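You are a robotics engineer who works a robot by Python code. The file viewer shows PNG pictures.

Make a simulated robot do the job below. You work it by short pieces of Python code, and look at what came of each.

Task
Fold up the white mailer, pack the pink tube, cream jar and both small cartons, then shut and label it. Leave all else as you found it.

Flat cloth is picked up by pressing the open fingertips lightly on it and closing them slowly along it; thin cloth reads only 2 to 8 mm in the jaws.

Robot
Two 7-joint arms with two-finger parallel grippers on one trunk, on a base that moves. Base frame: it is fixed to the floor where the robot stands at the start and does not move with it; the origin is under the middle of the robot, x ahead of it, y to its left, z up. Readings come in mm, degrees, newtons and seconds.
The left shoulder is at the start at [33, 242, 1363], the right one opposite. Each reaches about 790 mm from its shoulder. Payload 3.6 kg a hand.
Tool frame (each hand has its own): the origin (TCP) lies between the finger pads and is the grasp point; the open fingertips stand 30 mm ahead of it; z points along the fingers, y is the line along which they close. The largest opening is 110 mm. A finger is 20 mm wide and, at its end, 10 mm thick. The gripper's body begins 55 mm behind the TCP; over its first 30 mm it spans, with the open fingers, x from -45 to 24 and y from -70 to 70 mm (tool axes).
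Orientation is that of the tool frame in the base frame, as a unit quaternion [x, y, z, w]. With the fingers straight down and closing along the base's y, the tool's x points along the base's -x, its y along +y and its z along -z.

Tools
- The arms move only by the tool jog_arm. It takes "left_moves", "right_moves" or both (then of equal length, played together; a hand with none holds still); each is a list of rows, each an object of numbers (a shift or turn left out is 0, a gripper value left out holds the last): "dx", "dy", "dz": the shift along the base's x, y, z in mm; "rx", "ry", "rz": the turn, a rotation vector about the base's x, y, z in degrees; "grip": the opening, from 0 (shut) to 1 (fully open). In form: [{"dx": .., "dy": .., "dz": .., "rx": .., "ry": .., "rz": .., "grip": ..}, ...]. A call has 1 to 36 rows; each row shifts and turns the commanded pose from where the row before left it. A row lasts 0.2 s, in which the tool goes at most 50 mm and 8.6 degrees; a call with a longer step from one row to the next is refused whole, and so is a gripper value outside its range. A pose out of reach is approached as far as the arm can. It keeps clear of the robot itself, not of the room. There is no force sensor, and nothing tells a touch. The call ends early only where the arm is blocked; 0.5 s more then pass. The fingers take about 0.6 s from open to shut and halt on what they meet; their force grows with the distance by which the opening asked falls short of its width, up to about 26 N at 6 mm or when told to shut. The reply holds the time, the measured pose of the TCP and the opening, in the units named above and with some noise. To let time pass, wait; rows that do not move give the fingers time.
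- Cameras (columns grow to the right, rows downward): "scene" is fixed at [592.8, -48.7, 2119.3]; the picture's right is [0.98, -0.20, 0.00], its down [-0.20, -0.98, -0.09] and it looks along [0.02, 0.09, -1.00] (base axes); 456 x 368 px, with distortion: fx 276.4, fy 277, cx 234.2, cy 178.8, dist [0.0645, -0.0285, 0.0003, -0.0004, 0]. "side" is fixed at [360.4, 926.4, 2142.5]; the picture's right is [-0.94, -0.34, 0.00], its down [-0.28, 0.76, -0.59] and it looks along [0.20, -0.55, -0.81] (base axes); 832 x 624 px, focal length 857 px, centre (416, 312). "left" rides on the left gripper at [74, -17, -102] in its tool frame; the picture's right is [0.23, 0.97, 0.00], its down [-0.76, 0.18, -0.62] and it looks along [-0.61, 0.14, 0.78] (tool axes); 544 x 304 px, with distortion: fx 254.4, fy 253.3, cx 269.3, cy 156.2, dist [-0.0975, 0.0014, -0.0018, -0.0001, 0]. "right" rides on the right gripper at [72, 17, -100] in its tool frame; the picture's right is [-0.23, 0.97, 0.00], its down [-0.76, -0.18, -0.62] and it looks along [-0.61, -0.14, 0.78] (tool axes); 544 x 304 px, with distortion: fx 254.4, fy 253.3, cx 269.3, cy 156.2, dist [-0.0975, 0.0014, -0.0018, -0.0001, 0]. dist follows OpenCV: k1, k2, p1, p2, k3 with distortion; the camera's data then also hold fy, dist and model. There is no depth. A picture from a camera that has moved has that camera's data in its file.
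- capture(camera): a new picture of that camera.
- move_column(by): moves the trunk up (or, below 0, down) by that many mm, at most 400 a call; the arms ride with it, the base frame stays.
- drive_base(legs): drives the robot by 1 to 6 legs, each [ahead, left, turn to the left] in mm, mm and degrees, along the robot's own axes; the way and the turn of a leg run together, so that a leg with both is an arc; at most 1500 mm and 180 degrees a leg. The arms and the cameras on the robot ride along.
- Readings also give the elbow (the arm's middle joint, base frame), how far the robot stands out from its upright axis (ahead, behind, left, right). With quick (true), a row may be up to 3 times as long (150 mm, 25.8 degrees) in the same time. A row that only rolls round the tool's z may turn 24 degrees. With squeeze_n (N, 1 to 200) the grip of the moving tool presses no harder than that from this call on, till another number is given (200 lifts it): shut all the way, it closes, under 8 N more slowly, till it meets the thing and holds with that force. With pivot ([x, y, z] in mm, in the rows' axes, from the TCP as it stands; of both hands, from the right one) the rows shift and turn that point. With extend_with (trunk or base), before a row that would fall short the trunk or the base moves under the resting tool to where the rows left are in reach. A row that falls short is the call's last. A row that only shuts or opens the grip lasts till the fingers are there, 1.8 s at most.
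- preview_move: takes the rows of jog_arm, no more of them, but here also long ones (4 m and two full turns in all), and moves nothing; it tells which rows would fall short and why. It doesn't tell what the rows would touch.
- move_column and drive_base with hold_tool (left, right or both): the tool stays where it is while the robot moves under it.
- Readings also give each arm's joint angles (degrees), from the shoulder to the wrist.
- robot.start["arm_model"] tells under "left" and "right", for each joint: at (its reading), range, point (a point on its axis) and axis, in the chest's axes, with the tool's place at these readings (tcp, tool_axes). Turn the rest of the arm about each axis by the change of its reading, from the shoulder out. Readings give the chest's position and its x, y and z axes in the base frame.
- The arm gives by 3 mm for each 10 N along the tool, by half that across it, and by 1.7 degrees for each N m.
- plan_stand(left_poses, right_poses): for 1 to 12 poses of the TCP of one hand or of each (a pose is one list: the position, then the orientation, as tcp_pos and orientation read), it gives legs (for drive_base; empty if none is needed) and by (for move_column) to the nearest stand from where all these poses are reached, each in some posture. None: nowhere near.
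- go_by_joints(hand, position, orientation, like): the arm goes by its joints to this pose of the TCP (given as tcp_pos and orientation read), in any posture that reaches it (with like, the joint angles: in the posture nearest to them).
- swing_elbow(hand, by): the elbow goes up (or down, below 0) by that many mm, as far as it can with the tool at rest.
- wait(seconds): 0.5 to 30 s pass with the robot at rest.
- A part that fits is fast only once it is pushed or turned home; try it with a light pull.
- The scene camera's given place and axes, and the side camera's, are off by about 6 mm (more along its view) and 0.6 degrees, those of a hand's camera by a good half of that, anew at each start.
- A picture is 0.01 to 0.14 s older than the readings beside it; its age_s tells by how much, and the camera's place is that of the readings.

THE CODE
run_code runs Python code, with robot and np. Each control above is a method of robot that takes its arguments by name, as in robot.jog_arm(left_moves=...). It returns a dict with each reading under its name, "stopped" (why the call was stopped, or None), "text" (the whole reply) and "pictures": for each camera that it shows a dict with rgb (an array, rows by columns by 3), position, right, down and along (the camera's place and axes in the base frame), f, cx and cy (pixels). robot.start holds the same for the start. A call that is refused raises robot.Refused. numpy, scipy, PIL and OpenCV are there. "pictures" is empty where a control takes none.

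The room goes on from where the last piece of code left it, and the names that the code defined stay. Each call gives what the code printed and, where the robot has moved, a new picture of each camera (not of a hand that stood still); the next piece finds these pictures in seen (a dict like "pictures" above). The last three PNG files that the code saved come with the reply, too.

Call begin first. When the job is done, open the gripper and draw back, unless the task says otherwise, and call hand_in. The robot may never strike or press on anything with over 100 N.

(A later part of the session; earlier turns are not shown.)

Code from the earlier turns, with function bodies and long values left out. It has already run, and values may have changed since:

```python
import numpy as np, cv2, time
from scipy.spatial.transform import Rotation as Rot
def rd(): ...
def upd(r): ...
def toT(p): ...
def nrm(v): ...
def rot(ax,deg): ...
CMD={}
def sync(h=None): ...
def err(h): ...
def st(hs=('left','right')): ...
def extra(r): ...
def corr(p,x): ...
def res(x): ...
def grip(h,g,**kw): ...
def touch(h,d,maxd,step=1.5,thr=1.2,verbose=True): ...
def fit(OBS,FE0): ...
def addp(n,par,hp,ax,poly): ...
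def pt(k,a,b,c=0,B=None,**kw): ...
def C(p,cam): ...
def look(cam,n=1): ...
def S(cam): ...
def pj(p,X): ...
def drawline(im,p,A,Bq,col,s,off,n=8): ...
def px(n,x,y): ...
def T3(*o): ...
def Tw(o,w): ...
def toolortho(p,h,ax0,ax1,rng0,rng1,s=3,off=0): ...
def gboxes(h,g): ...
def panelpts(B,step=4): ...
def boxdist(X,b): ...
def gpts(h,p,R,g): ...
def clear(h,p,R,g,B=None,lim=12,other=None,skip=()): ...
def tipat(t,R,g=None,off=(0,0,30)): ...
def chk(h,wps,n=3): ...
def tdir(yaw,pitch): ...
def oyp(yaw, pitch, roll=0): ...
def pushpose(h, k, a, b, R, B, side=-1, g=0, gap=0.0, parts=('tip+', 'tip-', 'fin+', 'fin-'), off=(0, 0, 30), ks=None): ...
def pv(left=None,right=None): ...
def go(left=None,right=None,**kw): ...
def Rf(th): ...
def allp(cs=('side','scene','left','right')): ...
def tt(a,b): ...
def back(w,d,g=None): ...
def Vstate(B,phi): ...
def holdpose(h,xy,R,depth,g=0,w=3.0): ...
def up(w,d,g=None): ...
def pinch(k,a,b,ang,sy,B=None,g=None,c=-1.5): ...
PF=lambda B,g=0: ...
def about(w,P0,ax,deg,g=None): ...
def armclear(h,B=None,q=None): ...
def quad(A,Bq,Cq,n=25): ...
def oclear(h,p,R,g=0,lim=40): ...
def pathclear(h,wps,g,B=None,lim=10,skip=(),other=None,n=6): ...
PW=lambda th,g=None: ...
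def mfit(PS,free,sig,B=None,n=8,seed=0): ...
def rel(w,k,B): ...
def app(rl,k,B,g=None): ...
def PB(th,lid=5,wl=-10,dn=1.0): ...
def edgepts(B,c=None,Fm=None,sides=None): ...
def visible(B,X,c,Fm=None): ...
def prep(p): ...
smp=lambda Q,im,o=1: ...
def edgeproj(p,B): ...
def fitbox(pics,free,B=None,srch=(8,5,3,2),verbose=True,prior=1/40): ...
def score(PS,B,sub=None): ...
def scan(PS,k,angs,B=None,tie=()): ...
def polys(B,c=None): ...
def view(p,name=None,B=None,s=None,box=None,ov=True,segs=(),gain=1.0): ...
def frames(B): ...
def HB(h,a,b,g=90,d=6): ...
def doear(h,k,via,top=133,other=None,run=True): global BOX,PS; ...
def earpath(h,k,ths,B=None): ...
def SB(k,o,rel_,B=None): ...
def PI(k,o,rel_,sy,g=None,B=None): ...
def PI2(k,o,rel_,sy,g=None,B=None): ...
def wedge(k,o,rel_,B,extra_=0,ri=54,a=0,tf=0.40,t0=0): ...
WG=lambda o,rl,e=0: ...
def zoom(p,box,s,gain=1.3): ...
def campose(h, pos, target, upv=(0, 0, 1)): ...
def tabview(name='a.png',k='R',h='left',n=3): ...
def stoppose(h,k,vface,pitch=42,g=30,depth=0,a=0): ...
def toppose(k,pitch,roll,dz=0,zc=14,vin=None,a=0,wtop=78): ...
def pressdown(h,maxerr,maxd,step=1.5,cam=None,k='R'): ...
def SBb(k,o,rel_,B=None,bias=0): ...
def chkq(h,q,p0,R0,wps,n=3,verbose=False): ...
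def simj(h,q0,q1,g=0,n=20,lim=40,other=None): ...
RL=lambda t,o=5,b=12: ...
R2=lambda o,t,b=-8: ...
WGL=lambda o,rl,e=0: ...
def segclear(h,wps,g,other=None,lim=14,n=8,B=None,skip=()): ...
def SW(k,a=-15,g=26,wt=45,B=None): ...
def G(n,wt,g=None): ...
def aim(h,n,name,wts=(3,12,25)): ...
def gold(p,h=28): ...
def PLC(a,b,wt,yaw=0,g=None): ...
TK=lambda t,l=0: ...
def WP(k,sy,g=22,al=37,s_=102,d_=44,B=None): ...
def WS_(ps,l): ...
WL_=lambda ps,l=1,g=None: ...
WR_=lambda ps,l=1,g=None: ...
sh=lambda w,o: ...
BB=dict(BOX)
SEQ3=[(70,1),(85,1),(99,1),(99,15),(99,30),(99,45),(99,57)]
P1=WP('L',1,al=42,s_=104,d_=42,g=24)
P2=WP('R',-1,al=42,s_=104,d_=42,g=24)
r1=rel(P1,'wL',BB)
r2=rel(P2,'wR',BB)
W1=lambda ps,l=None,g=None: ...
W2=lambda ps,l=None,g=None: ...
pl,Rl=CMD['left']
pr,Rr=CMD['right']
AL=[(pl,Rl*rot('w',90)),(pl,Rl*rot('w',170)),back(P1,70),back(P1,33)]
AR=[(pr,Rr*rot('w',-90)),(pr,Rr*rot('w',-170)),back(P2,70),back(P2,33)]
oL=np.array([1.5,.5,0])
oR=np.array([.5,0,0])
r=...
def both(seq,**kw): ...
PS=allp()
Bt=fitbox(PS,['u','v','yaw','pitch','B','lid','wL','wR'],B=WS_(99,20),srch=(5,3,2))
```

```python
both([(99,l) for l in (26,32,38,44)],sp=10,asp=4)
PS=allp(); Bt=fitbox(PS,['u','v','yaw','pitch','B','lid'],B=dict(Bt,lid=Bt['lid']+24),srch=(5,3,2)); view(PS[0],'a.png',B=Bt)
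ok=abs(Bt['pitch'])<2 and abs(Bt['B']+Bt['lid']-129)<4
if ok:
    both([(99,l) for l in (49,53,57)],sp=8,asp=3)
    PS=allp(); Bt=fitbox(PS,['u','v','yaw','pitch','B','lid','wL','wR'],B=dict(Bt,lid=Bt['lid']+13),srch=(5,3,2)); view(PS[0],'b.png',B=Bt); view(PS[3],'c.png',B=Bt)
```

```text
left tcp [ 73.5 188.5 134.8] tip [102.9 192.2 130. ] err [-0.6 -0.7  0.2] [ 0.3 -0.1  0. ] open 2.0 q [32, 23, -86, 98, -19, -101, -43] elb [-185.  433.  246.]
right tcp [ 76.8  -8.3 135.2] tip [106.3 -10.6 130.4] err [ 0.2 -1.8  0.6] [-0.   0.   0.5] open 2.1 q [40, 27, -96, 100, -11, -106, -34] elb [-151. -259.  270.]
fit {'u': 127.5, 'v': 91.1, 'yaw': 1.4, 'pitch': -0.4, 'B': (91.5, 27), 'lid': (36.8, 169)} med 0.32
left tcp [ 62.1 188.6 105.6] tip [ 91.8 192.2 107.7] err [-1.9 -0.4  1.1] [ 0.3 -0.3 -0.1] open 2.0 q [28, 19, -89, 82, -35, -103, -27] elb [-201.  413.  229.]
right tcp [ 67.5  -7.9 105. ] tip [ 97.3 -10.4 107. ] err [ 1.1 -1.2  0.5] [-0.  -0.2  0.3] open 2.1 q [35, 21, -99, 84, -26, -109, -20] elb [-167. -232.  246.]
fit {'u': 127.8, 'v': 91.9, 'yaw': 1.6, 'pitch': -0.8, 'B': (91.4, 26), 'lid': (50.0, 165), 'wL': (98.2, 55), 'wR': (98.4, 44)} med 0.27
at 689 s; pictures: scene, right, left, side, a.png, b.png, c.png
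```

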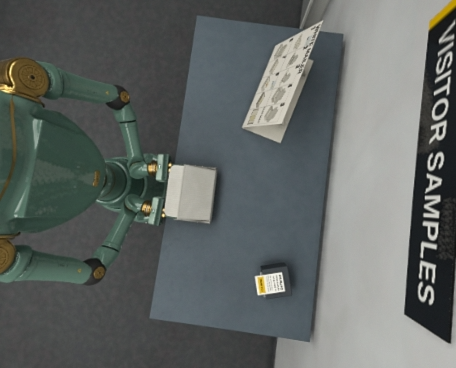

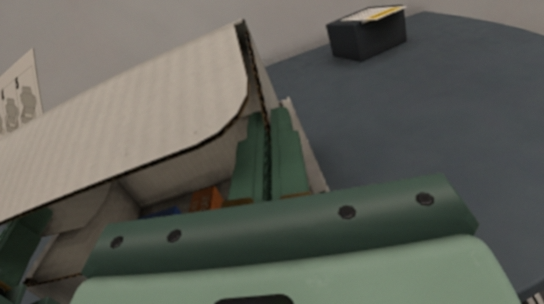

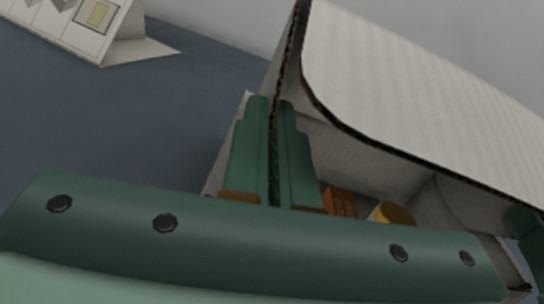

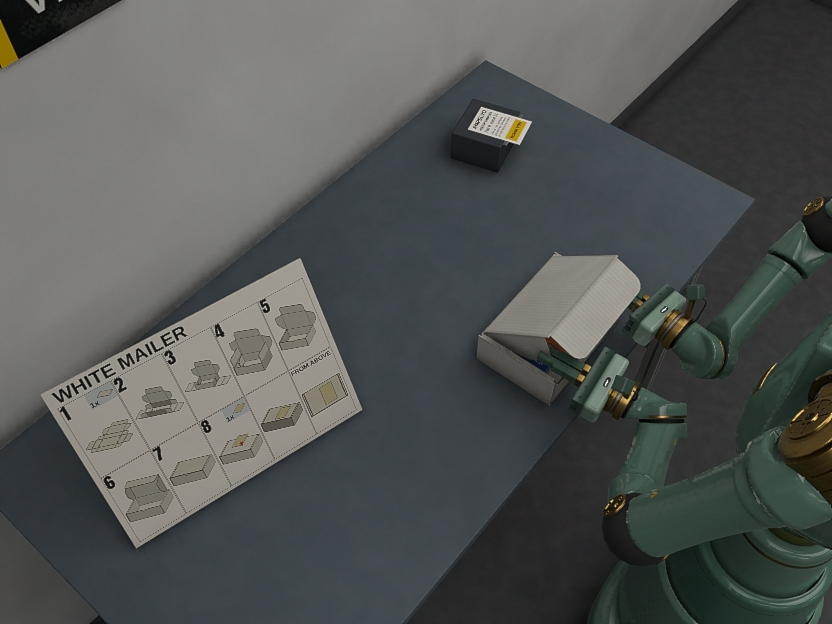

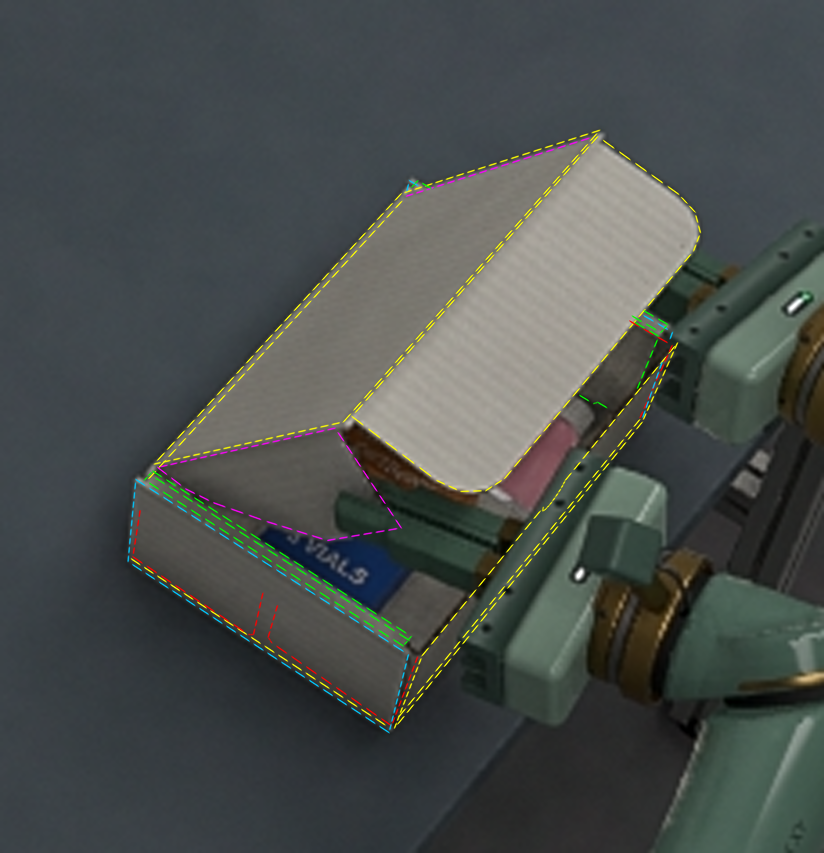

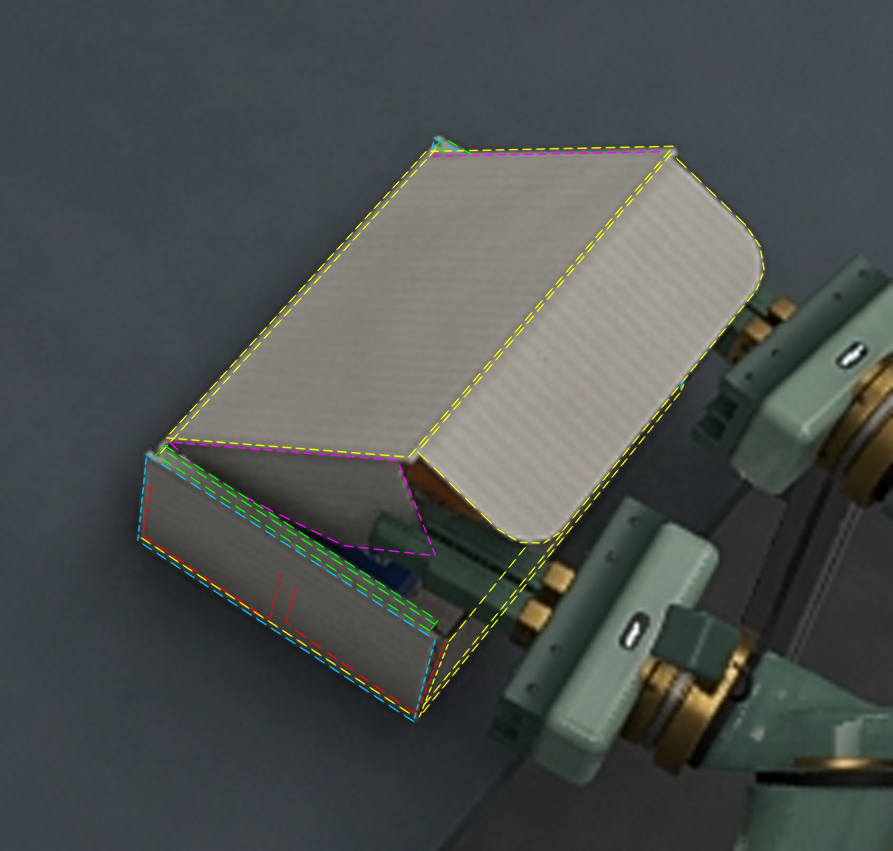

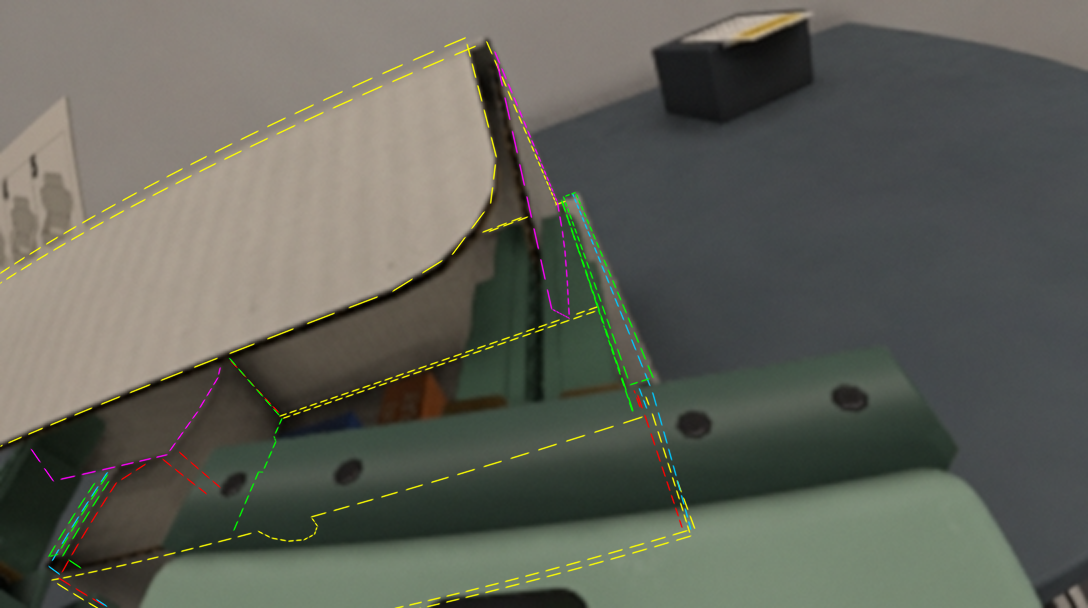

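```python
for s in ((99,61.5),(89,61.5)):
    print(clear('left',*W1(*s)[:2],20,dict(Bt,lid=54.5,wL=s[0],wR=s[0]),14,skip=('wL',))[:5])
both([(99,61.5),(94,61.5),(89,61.5)],sp=6,asp=3)
for g in (4,8,20): r=upd(robot.jog_arm(left_moves=[{'grip':g/110}],right_moves=[{'grip':g/110}]))
r=upd(robot.wait(seconds=0.6))
PS=allp(); B1=dict(Bt,wL=89,wR=89,pitch=0); B1['lid']=scan(PS,'lid',np.arange(25,60,1.5),B1); Bt=fitbox(PS,['u','v','yaw','B','lid','wL','wR'],B=B1,srch=(8,5,3,2)); view(PS[0],'b.png',B=Bt); view(PS[3],'c.png',B=Bt); st()
```

```text
[(3.5, 'fin-', 'oL'), (4.0, 'fin-', 'rL'), (4.6, 'fin-', 'iL'), (6.0, 'fin-', 'F'), (6.0, 'tip-', 'rL')]
[(5.6, 'fin-', 'oL'), (6.1, 'fin-', 'rL'), (7.5, 'fin+', 'F'), (7.8, 'tip-', 'oL'), (7.8, 'tip-', 'rL')]
left tcp [ 60.8 199.1  93.8] tip [ 90.5 199.2  98.4] err [-0.7 -0.6  0.8] [ 0.3 -0.3 -0.1] open 2.0 q [30, 21, -95, 78, -42, -101, -27] elb [-195.  421.  235.]
right tcp [ 64.5 -18.4  91.9] tip [ 94.2 -17.4  96.4] err [ 0.2 -0.9 -1.1] [ 0.  -0.2  0.2] open 2.1 q [37, 23, -106, 79, -31, -108, -19] elb [-160. -240.  255.]
fit {'u': 126.8, 'v': 91.9, 'yaw': 1.4, 'B': (90.7, 49), 'lid': (37.6, 170), 'wL': (86.9, 59), 'wR': (86.5, 46)} med 0.29
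left tcp [ 60.5 199.1  93.5] tip [ 90.2 199.2  97.8] err [-1.  -0.6  0.5] [ 0.2  0.3 -0.1] open 19.8 q [30, 21, -95, 78, -41, -101, -27] elb [-195.  421.  235.]
right tcp [ 65.9 -18.2  93. ] tip [ 95.6 -17.3  97.4] err [ 1.6 -0.7  0. ] [-0. -0.  0.] open 19.6 q [37, 23, -106, 79, -31, -108, -19] elb [-159. -241.  254.]
at 693 s; pictures: scene, right, left, side, b.png, c.png
```

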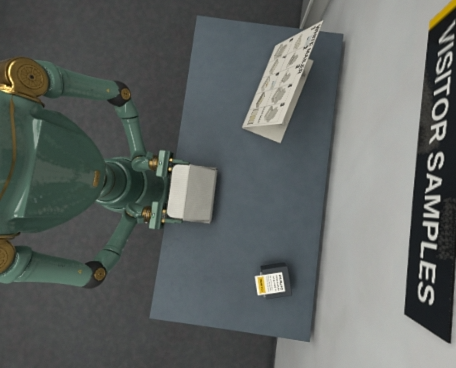

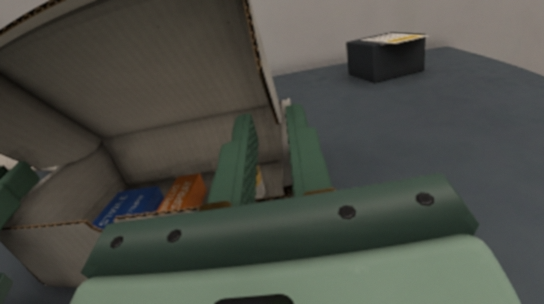

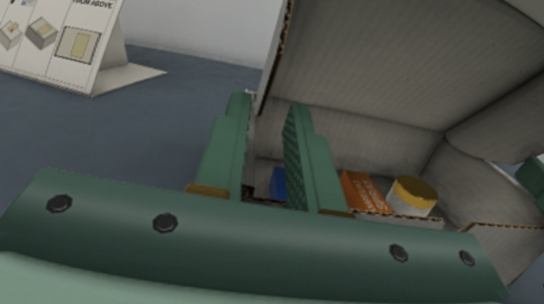

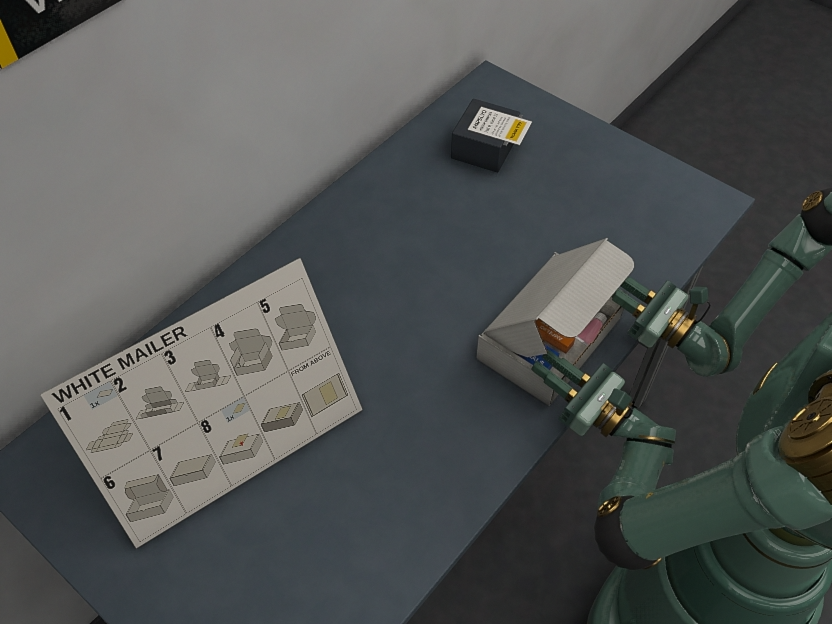

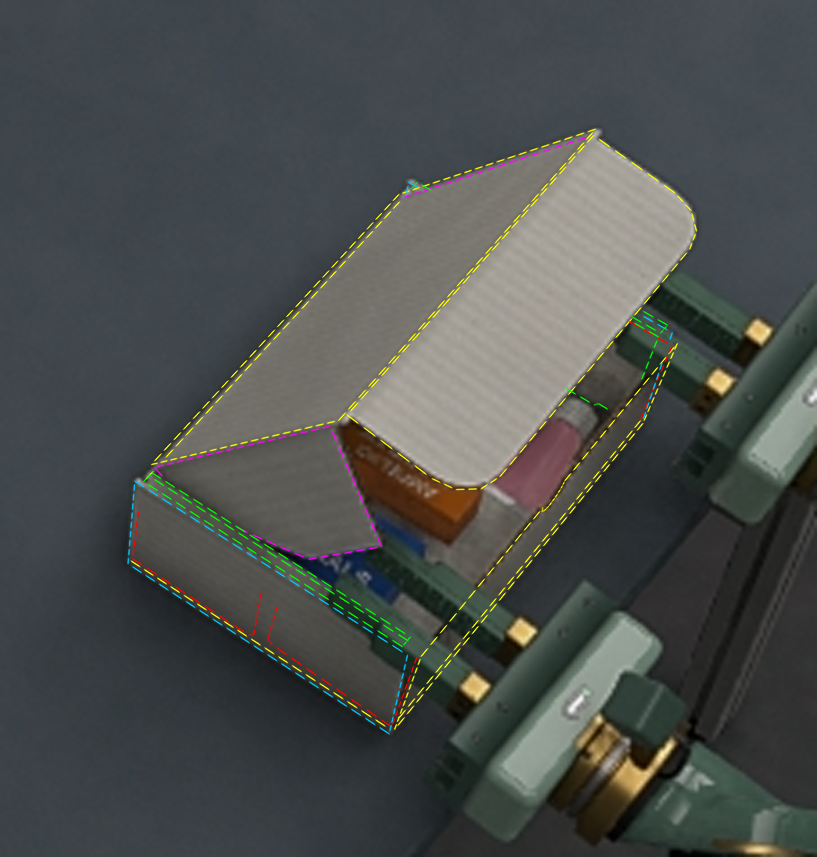

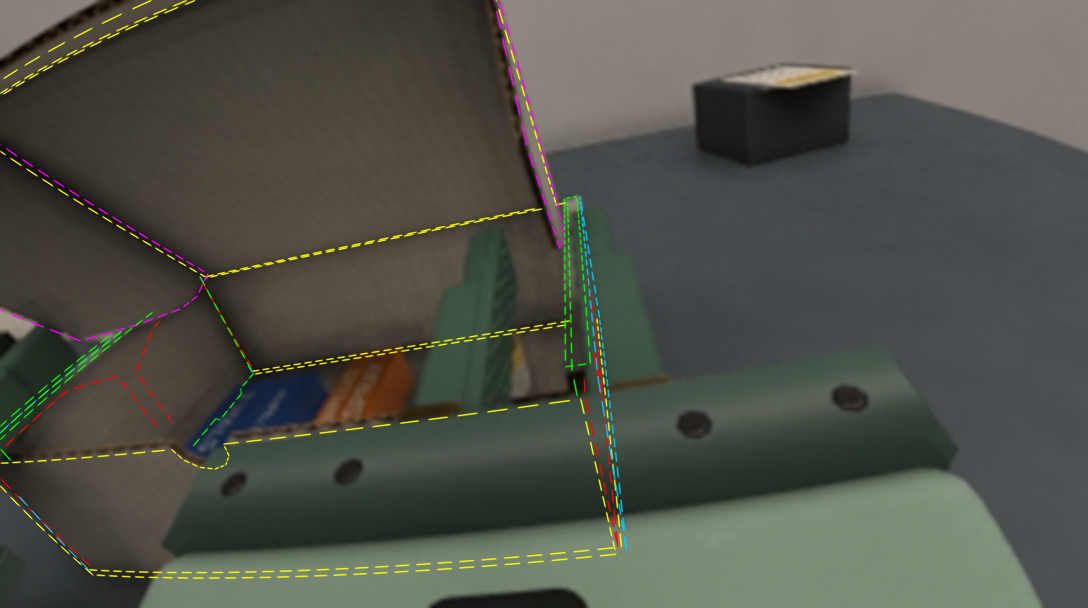

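```python
BOX=dict(Bt,pitch=0)
wl=(CMD['left'][0],CMD['left'][1],20); wr=(CMD['right'][0],CMD['right'][1],20)
L1=[(wl[0]+[-40,0,4],wl[1]),(wl[0]+[-75,30,15],wl[1]),tipat((10,310,150),oyp(0,15,150))]
R1=[(wr[0]+[-40,0,4],wr[1]),(wr[0]+[-75,-30,15],wr[1]),tipat((10,-130,150),oyp(0,15,-150))]
print(pathclear('left',L1,20,lim=8),pathclear('right',R1,20,lim=8))
go(left=L1,right=R1,sp=15)
L2=[tipat((50,340,130),oyp(0,40,90),0),tipat((50,340,110),oyp(-90,85)),tipat((60,320,110),oyp(-90,60))]
R2=[tipat((50,-150,150),oyp(0,40,-90),0),tipat((50,-130,170),oyp(90,90)),tipat((30,-110,200),oyp(90,90))]
print(pathclear('left',L2,20,lim=15),pathclear('right',R2,20,lim=15)); chk('left',L2); chk('right',R2); print(pv(L2,R2))
```

```text
[(6.0, 'fin-', 'oL'), (6.6, 'fin-', 'rL'), (7.6, 'tip-', 'oL'), (7.6, 'tip-', 'rL'), (7.8, 'fin+', 'F')] [(6.4, 'fin+', 'oR'), (6.9, 'fin+', 'rR'), (7.6, 'tip+', 'oR'), (7.6, 'tip+', 'rR')]
left tcp [-20.9 309.9 157.6] tip [  8.1 309.8 149.9] err [-1.9 -0.1 -0.2] [-0.1 -0.  -0.2] open 19.8 q [26, 54, -90, 126, -26, -93, -18] elb [-256.  574.  314.]
right tcp [ -17.6 -131.7  156.4] tip [  11.4 -131.6  148.7] err [ 1.4 -1.7 -1.4] [ 0.  -0.1  0.2] open 19.6 q [36, 56, -103, 127, -21, -100, -9] elb [-219. -390.  337.]
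[] []
[ 27. 340. 149.] e 0.0 [25, 58, -66, 128, 14, -78, 12] marg 16 elb [-254.  588.  335.]
[ 50. 343. 140.] e 0.0 [51, 49, -67, 102, 96, -99, -12] marg 42 elb [-160.  555.  363.]
[ 60. 335. 136.] e 0.0 [41, 52, -56, 94, 110, -80, -40] marg 50 elb [-190.  567.  349.]
[  27. -150.  169.] e 0.0 [37, 62, -79, 132, 18, -82, 21] marg 12 elb [-223. -409.  367.]
[  50. -130.  200.] e 0.0 [64, 49, -76, 109, 105, -108, 3] marg 35 elb [-123. -362.  404.]
[  30. -110.  230.] e 0.0 [69, 49, -77, 115, 111, -112, 12] marg 29 elb [-115. -361.  419.]
every row is in reach
at 696 s; pictures: scene, right, left, side
```

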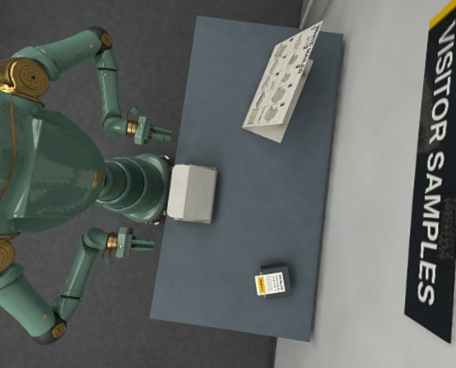

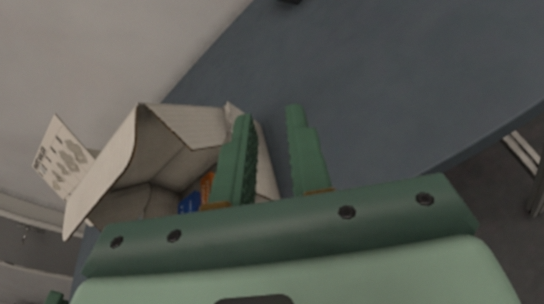

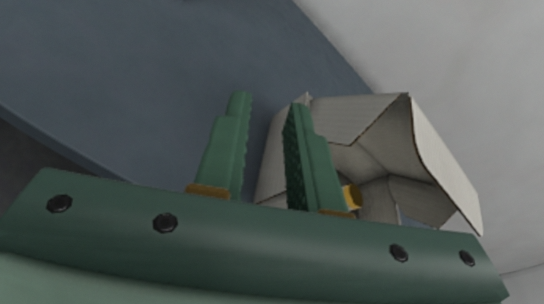

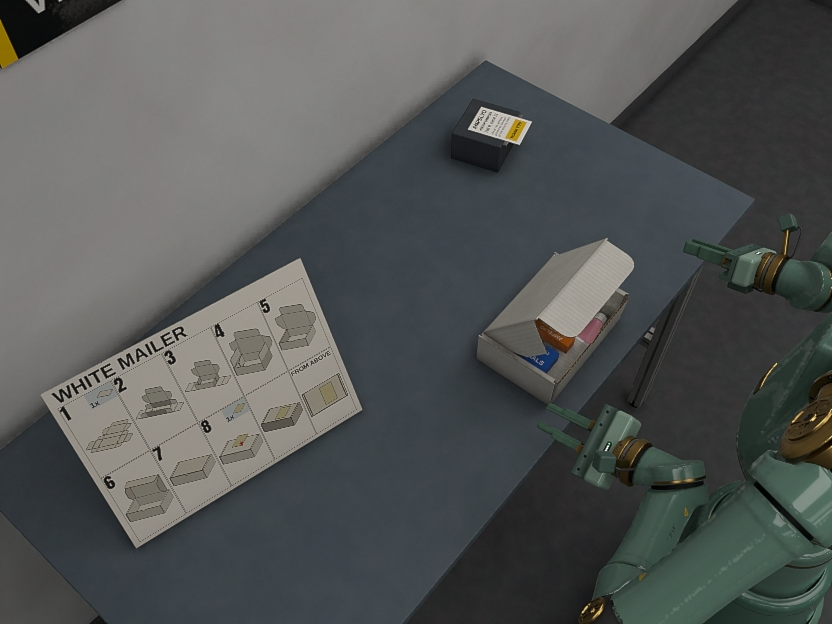

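```python
go(left=L2,right=R2,quiet=True)
r=upd(robot.drive_base(legs=[[90,0,0]])); print(extra(r)); sync(); st(); print(toT(rd()['chest position']))
PS=allp(); BOX=fitbox(PS,['u','v','yaw','F','B','lid','tuck','wL','wR'],srch=(5,3,2)); view(PS[0],'a.png'); view(PS[2],'b.png'); view(PS[3],'c.png')
```

```text
[]
left tcp [146.6 334.6 134.1] tip [146.8 319.7 108.1] err [0. 0. 0.] [0. 0. 0.] open 0.0 q [40, 52, -55, 95, 109, -80, -39] elb [-106.  569.  347.]
right tcp [ 120.3 -109.7  229.8] tip [ 120.4 -109.8  199.8] err [0. 0. 0.] [0. 0. 0.] open 0.3 q [70, 49, -79, 116, 110, -111, 12] elb [ -23. -360.  419.]
[-261.1   95.1  503. ]
fit {'u': 126.6, 'v': 91.1, 'yaw': 1.5, 'F': (86.1, 115), 'B': (89.9, 22), 'lid': (38.9, 126), 'tuck': (55.7, 88), 'wL': (86.7, 41), 'wR': (86.7, 24)} med 0.21
at 704 s; pictures: scene, right, left, side, a.png, b.png, c.png
```

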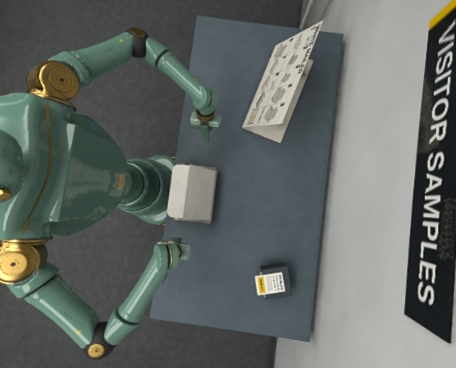

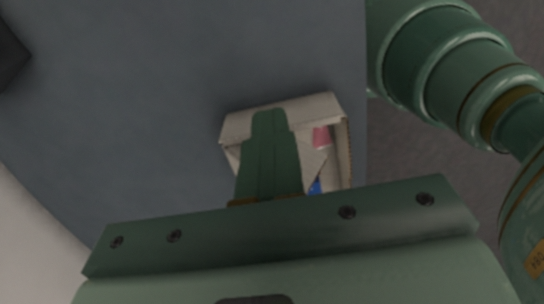

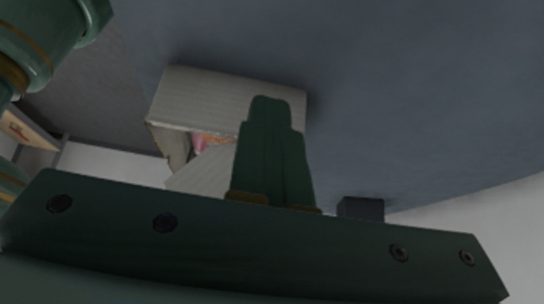

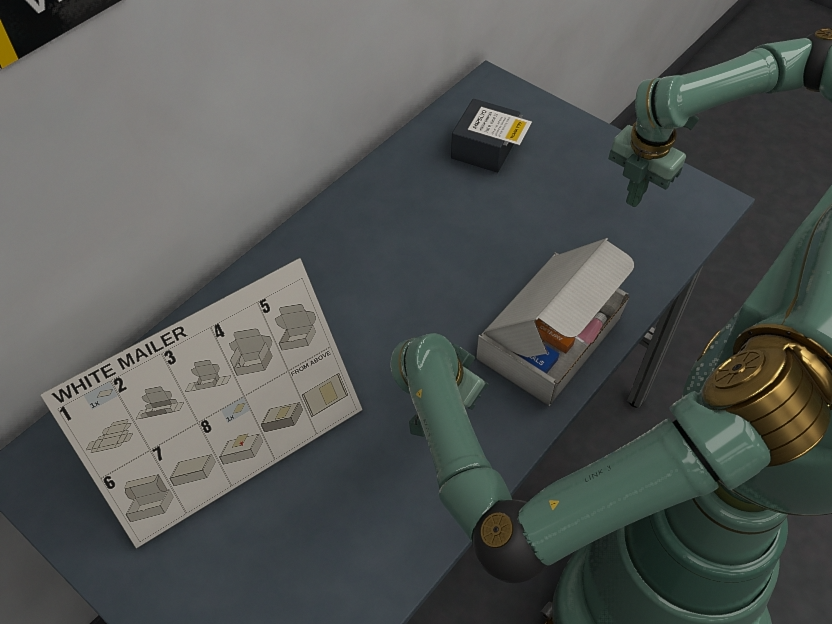

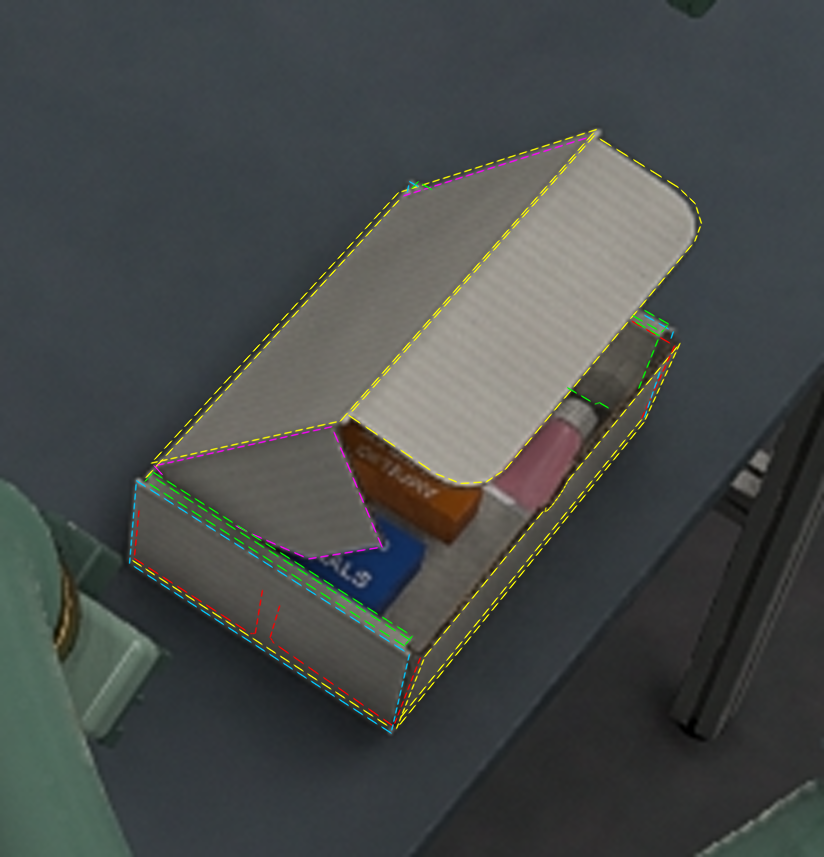

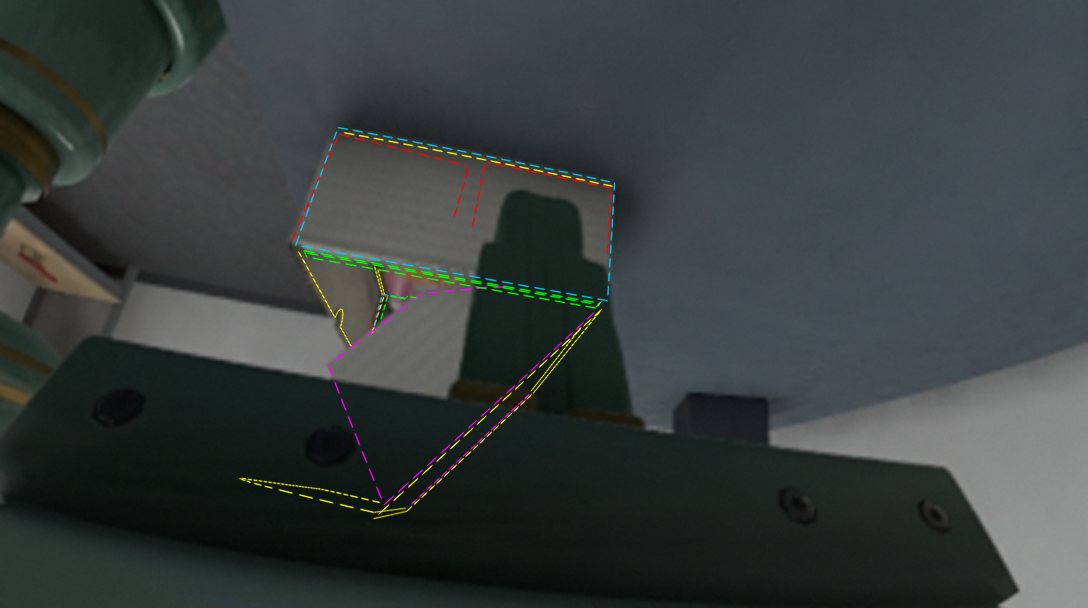

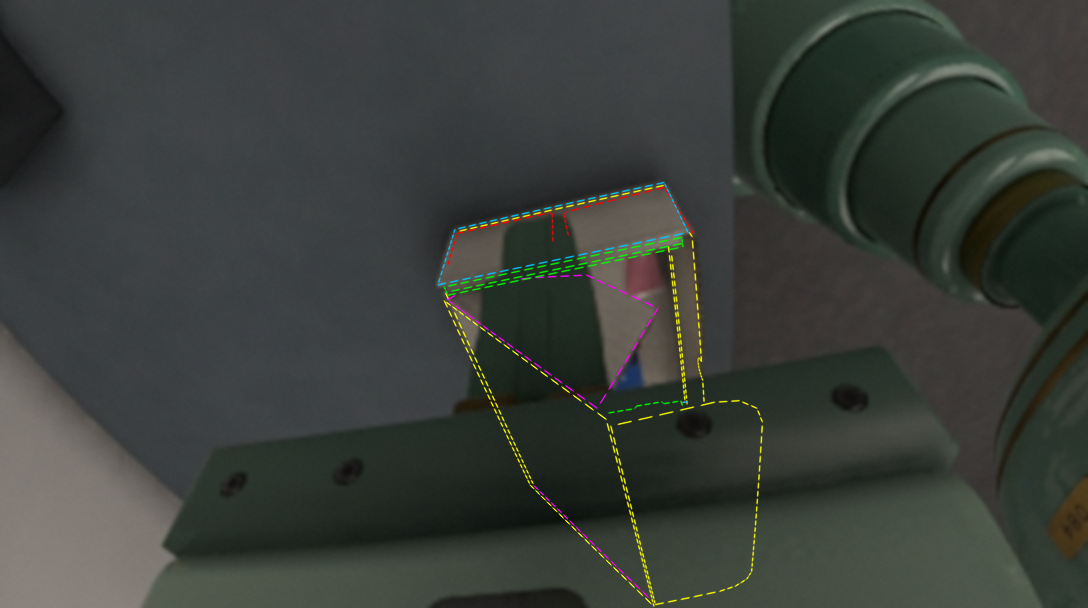

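```python
BOX['tuck']=60; BB=dict(BOX); b0=55
def ST_(ph,th,Ba=None): Ba=Ba or BB['B']; return dict(BB,B=Ba,lid=180-Ba-ph,tuck=th)
def corner(ph,th,ex=0,dt=45,dl=45,Ba=None):
    Bs=ST_(ph,th,Ba); Pt=pt('tuck',301.4+dt,b0,-3,B=Bs); Pl=pt('lid',301.4-dl,b0,-3,B=Bs)
    y=nrm(Pt-Pl); x=rot('w',BB['yaw']).apply([0,-1,0]); z=np.cross(x,y)
    R=Rot.from_matrix(np.c_[x,y,z]); assert z[2]<0
    return tipat((Pt+Pl)/2-y*ex/2,R,float(np.linalg.norm(Pt-Pl)+ex))
bs=pushpose('left','B',77.2+24,78,oyp(-103+BB['yaw'],45),BB,gap=0.3); print(bs[0],clear('left',*bs,lim=15),oclear('left',*bs,lim=60))
CS=[(51.2,60),(46,61),(41,63),(37,70),(35,80),(33,90),(31.5,98),(30,104),(28,105),(25,105),(22,105),(19,104)]
for ph,th in CS:
    Bs=ST_(ph,th); w=corner(ph,th); tp=pt('tuck',369.8,0,-3,B=Bs); Fi=pt('F',-149.4,15,0,B=Bs)
    print(ph,th,w[0].round(),round(w[2],1),'pitch',round(np.degrees(np.arctan2(-w[1].apply([0,0,1])[2],w[1].apply([0,0,1])[0]))),'tip-F',(tp-Fi)[[0,2]].round(1),clear('right',*w,Bs,14,other=bs,skip=('lid','tuck'))[:3])
c0=corner(*CS[0],0); c0w=(c0[0],c0[1],c0[2]+14)
AR=[tipat((110,-40,235),oyp(90,90),c0w[2]),back(c0w,50),back(c0w,8)]; AL=[back(sh(bs,np.array([15,0,0])),70),sh(bs,np.array([15,0,0])),sh(bs,np.array([4,0,0]))]
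print(pathclear('right',AR,95,lim=8,other=bs),pathclear('left',AL,0,lim=8)); chk('right',AR+[corner(*c) for c in CS[::3]]); chk('left',AL)
print(pv(right=AR+[corner(*c) for c in CS]),pv(left=AL))
```

```text
[218.6 192.1  46.7] [(1.8, 'tip-', 'B'), (2.8, 'fin-', 'B'), (7.1, 'fin-', 'eBL'), (7.2, 'fin-', 'oL'), (8.5, 'fin-', 'lid'), (9.9, 'fin-', 'iL'), (10.6, 'fin-', 'wL'), (10.7, 'fin-', 'rL'), (11.1, 'tip+', 'B'), (11.8, 'tip-', 'eBL'), (12.9, 'blk-', 'oL'), (13.8, 'tip-', 'oL'), (14.5, 'tip-', 'iL')] []
51.2 60 [111. 146. 201.] 79.4 pitch 111 tip-F [ -3.7 109.9] []
46 61 [100. 145. 192.] 79.1 pitch 105 tip-F [-12.6  93.6] []
41 63 [ 90. 145. 182.] 78.3 pitch 99 tip-F [-19.2  76.1] []
37 70 [ 83. 145. 171.] 75.4 pitch 92 tip-F [-20.   56.2] []
35 80 [ 79. 145. 164.] 70.9 pitch 85 tip-F [-14.3  40.6] []
33 90 [ 77. 145. 156.] 65.8 pitch 78 tip-F [-6.3 27. ] []
31.5 98 [ 75. 145. 151.] 61.3 pitch 73 tip-F [ 1.4 18.1] []
30 104 [ 74. 145. 146.] 57.8 pitch 68 tip-F [ 7.8 11.5] []
28 105 [ 72. 145. 142.] 57.2 pitch 66 tip-F [8.7 6. ] []
25 105 [ 68. 145. 135.] 57.2 pitch 63 tip-F [ 8.7 -1.9] []
22 105 [ 65. 145. 128.] 57.2 pitch 60 tip-F [ 9.1 -9.7] [(9.6, 'tip+', 'F')]
19 104 [ 63. 144. 120.] 57.8 pitch 57 tip-F [  8.7 -17.4] [(3.2, 'tip+', 'F')]
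[] [(5.4, 'tip-', 'B'), (6.7, 'fin-', 'B')]
[110. -40. 265.] e 0.0 [78, 38, -82, 116, 118, -115, 25] marg 28 elb [  18. -314.  440.]
[130. 146. 247.] e 0.0 [79, -1, -85, 67, 137, -121, 19] marg 22 elb [  65. -109.  435.]
[114. 146. 208.] e 0.0 [74, 0, -86, 69, 131, -117, 18] marg 23 elb [  58. -113.  408.]
[111. 146. 201.] e 0.0 [73, 0, -86, 70, 130, -116, 18] marg 23 elb [  57. -113.  403.]
[ 83. 145. 171.] e 0.0 [71, 5, -92, 92, 104, -106, 30] marg 28 elb [  52. -141.  386.]
[ 75. 145. 151.] e 0.0 [69, 5, -100, 102, 81, -106, 44] marg 28 elb [  47. -142.  374.]
[ 68. 145. 135.] e 0.0 [67, 4, -105, 105, 69, -109, 53] marg 27 elb [  41. -135.  361.]
[243. 241.  96.] e 0.0 [53, 18, -53, 40, 124, -93, -71] marg 38 elb [ -0. 417. 323.]
[234. 192.  47.] e 0.0 [53, 7, -53, 24, 120, -86, -82] marg 22 elb [  7. 358. 317.]
[223. 192.  47.] e 0.0 [49, 12, -54, 35, 119, -85, -77] marg 33 elb [ -6. 381. 304.]
every row is in reach every row is in reach
at 704 s; pictures: scene, side
```

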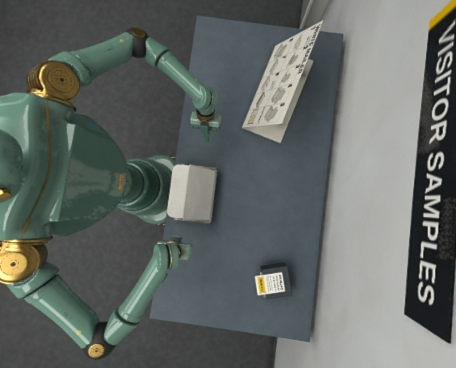

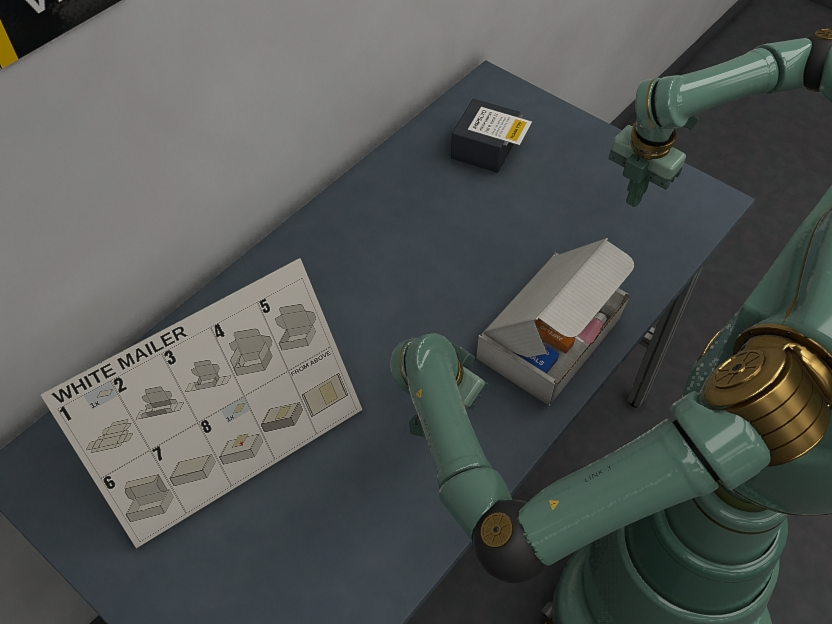

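```python
go(left=AL,sp=15); go(left=[sh(bs,np.array([1.,0,0]))],sp=3)
go(right=AR,sp=18)
PS=allp(); Bt=fitbox(PS,['u','v','yaw','B','lid','tuck'],B=BB,srch=(5,3,2)); view(PS[0],'a.png',B=Bt); view(PS[2],'b.png',B=Bt); view(PS[3],'c.png',B=Bt)
```

```text
left tcp [224.4 193.   48.9] tip [220.1 172.3  27.6] err [1.8 0.8 2.2] [ 0.2 -0.2 -0.2] open 0.0 q [49, 12, -52, 37, 117, -85, -76] elb [ -9. 384. 305.]
left tcp [220.3 192.7  49.5] tip [216.2 172.   28.2] err [0.7 0.5 2.8] [ 0.3 -0.3 -0. ] open 0.0 q [48, 13, -52, 40, 117, -85, -74] elb [-10. 390. 299.]
right tcp [115.7 145.3 207.4] tip [104.9 145.  179.4] err [ 1.4 -0.5 -0.8] [ 0.  -0.1  0.1] open 93.4 q [75, 0, -87, 69, 131, -116, 18] elb [  63. -113.  411.]
fit {'u': 126.9, 'v': 90.6, 'yaw': 1.5, 'B': (89.9, 18), 'lid': (38.8, 72), 'tuck': (60.9, 82)} med 0.26
at 713 s; pictures: scene, right, left, side, a.png, b.png, c.png
```

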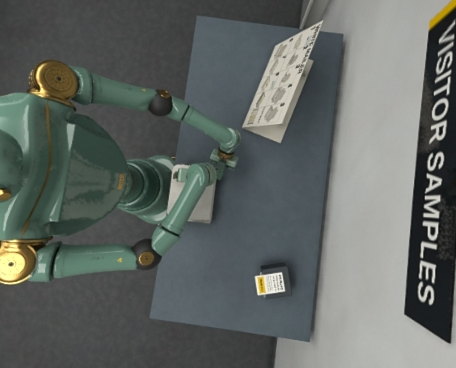

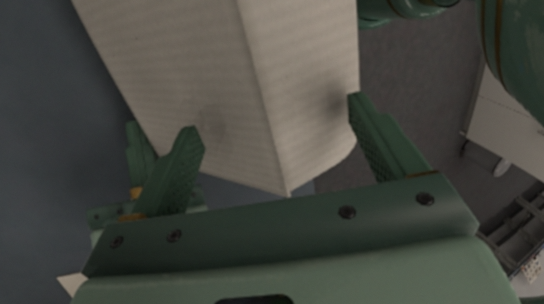

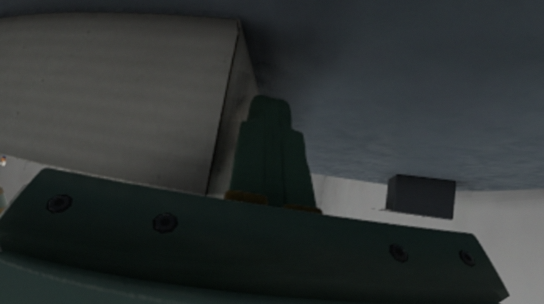

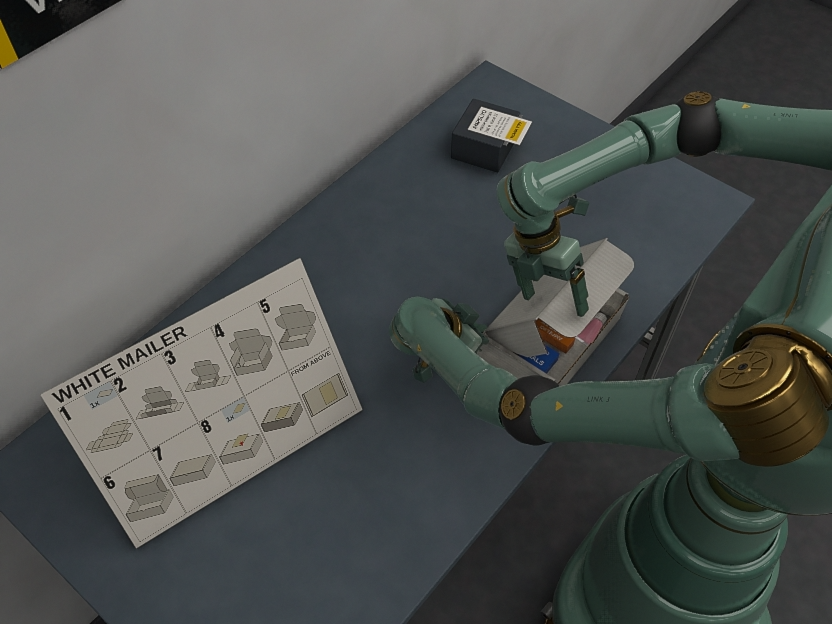

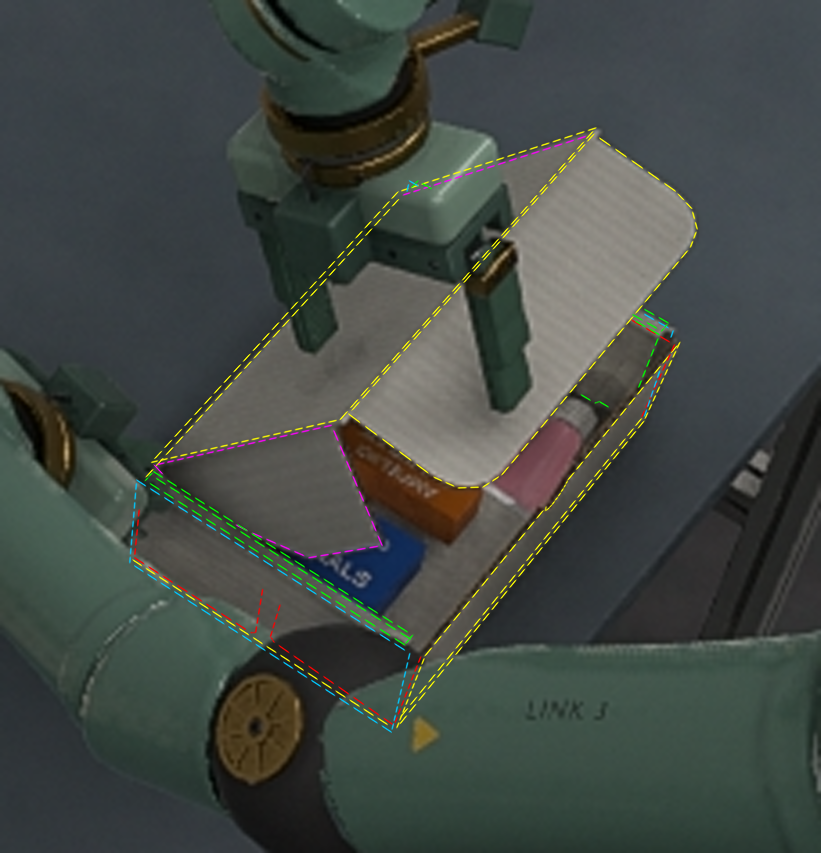

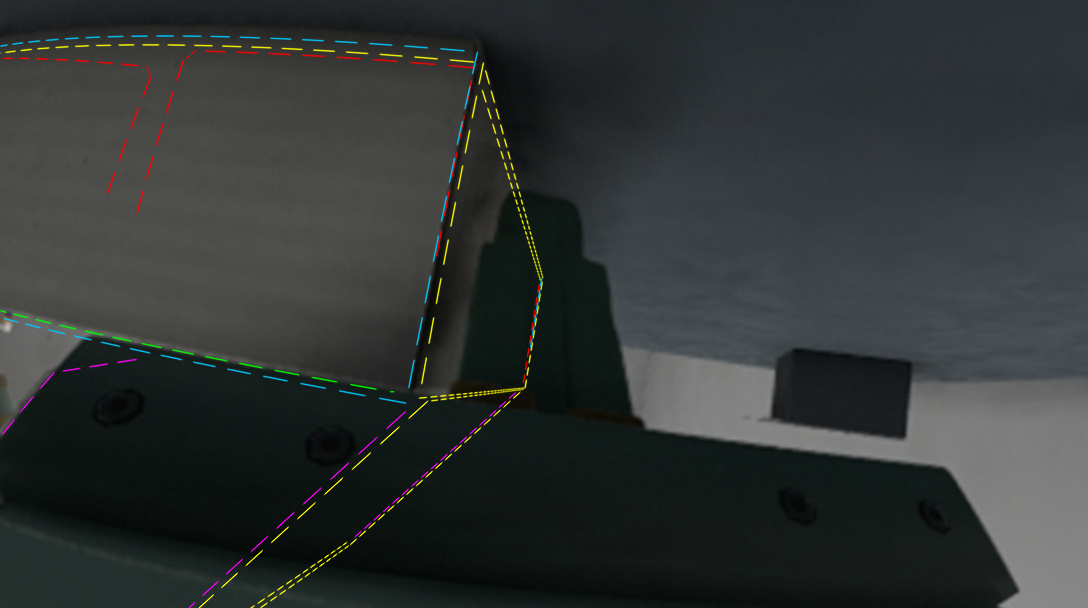

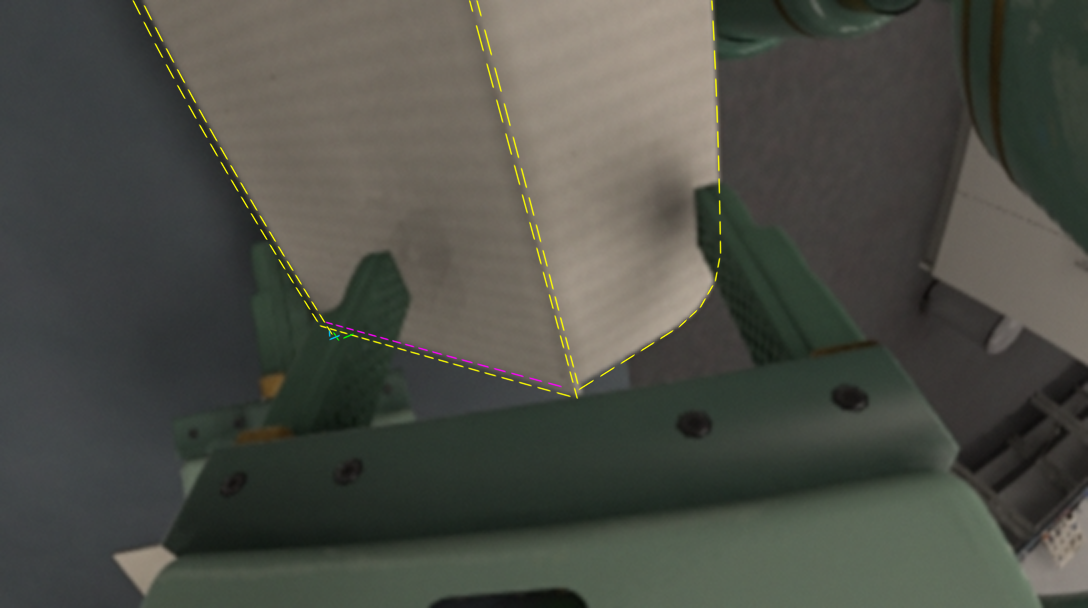

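```python
go(left=[sh(bs,np.array([-0.7,0,0]))],sp=3,quiet=True)
CS=[(51.2,61),(48,61),(44,62),(41,63),(37,70),(35,80),(33,90),(31.5,97),(30,102),(28,103),(25,103),(22,103),(19.5,102)]
go(right=[corner(*CS[0],4)],sp=5,quiet=True)
go(right=[corner(*c,1.5) for c in CS[1:5]],sp=5,asp=2.5)
def refit(B0,free=('u','v','yaw','B','lid','tuck'),srch=(6,4,2)):
    global PS; PS=allp(); return fitbox(PS,list(free),B=B0,srch=srch)
Bt=refit(ST_(37,70),('u','v','yaw','B','lid','tuck','wL')); view(PS[0],'a.png',B=Bt); view(PS[3],'c.png',B=Bt)
```

```text
right tcp [ 84.5 144.7 171.2] tip [ 83.4 144.9 141.2] err [ 1.2 -0.3 -0. ] [ 0.3  0.2 -0. ] open 76.7 q [70, 5, -91, 92, 104, -106, 30] elb [  48. -144.  385.]
fit {'u': 126.8, 'v': 91.1, 'yaw': 1.7, 'B': (90.4, 22), 'lid': (51.9, 78), 'tuck': (73.1, 62), 'wL': (87.9, 31)} med 0.18
at 716 s; pictures: scene, right, side, a.png, c.png
```

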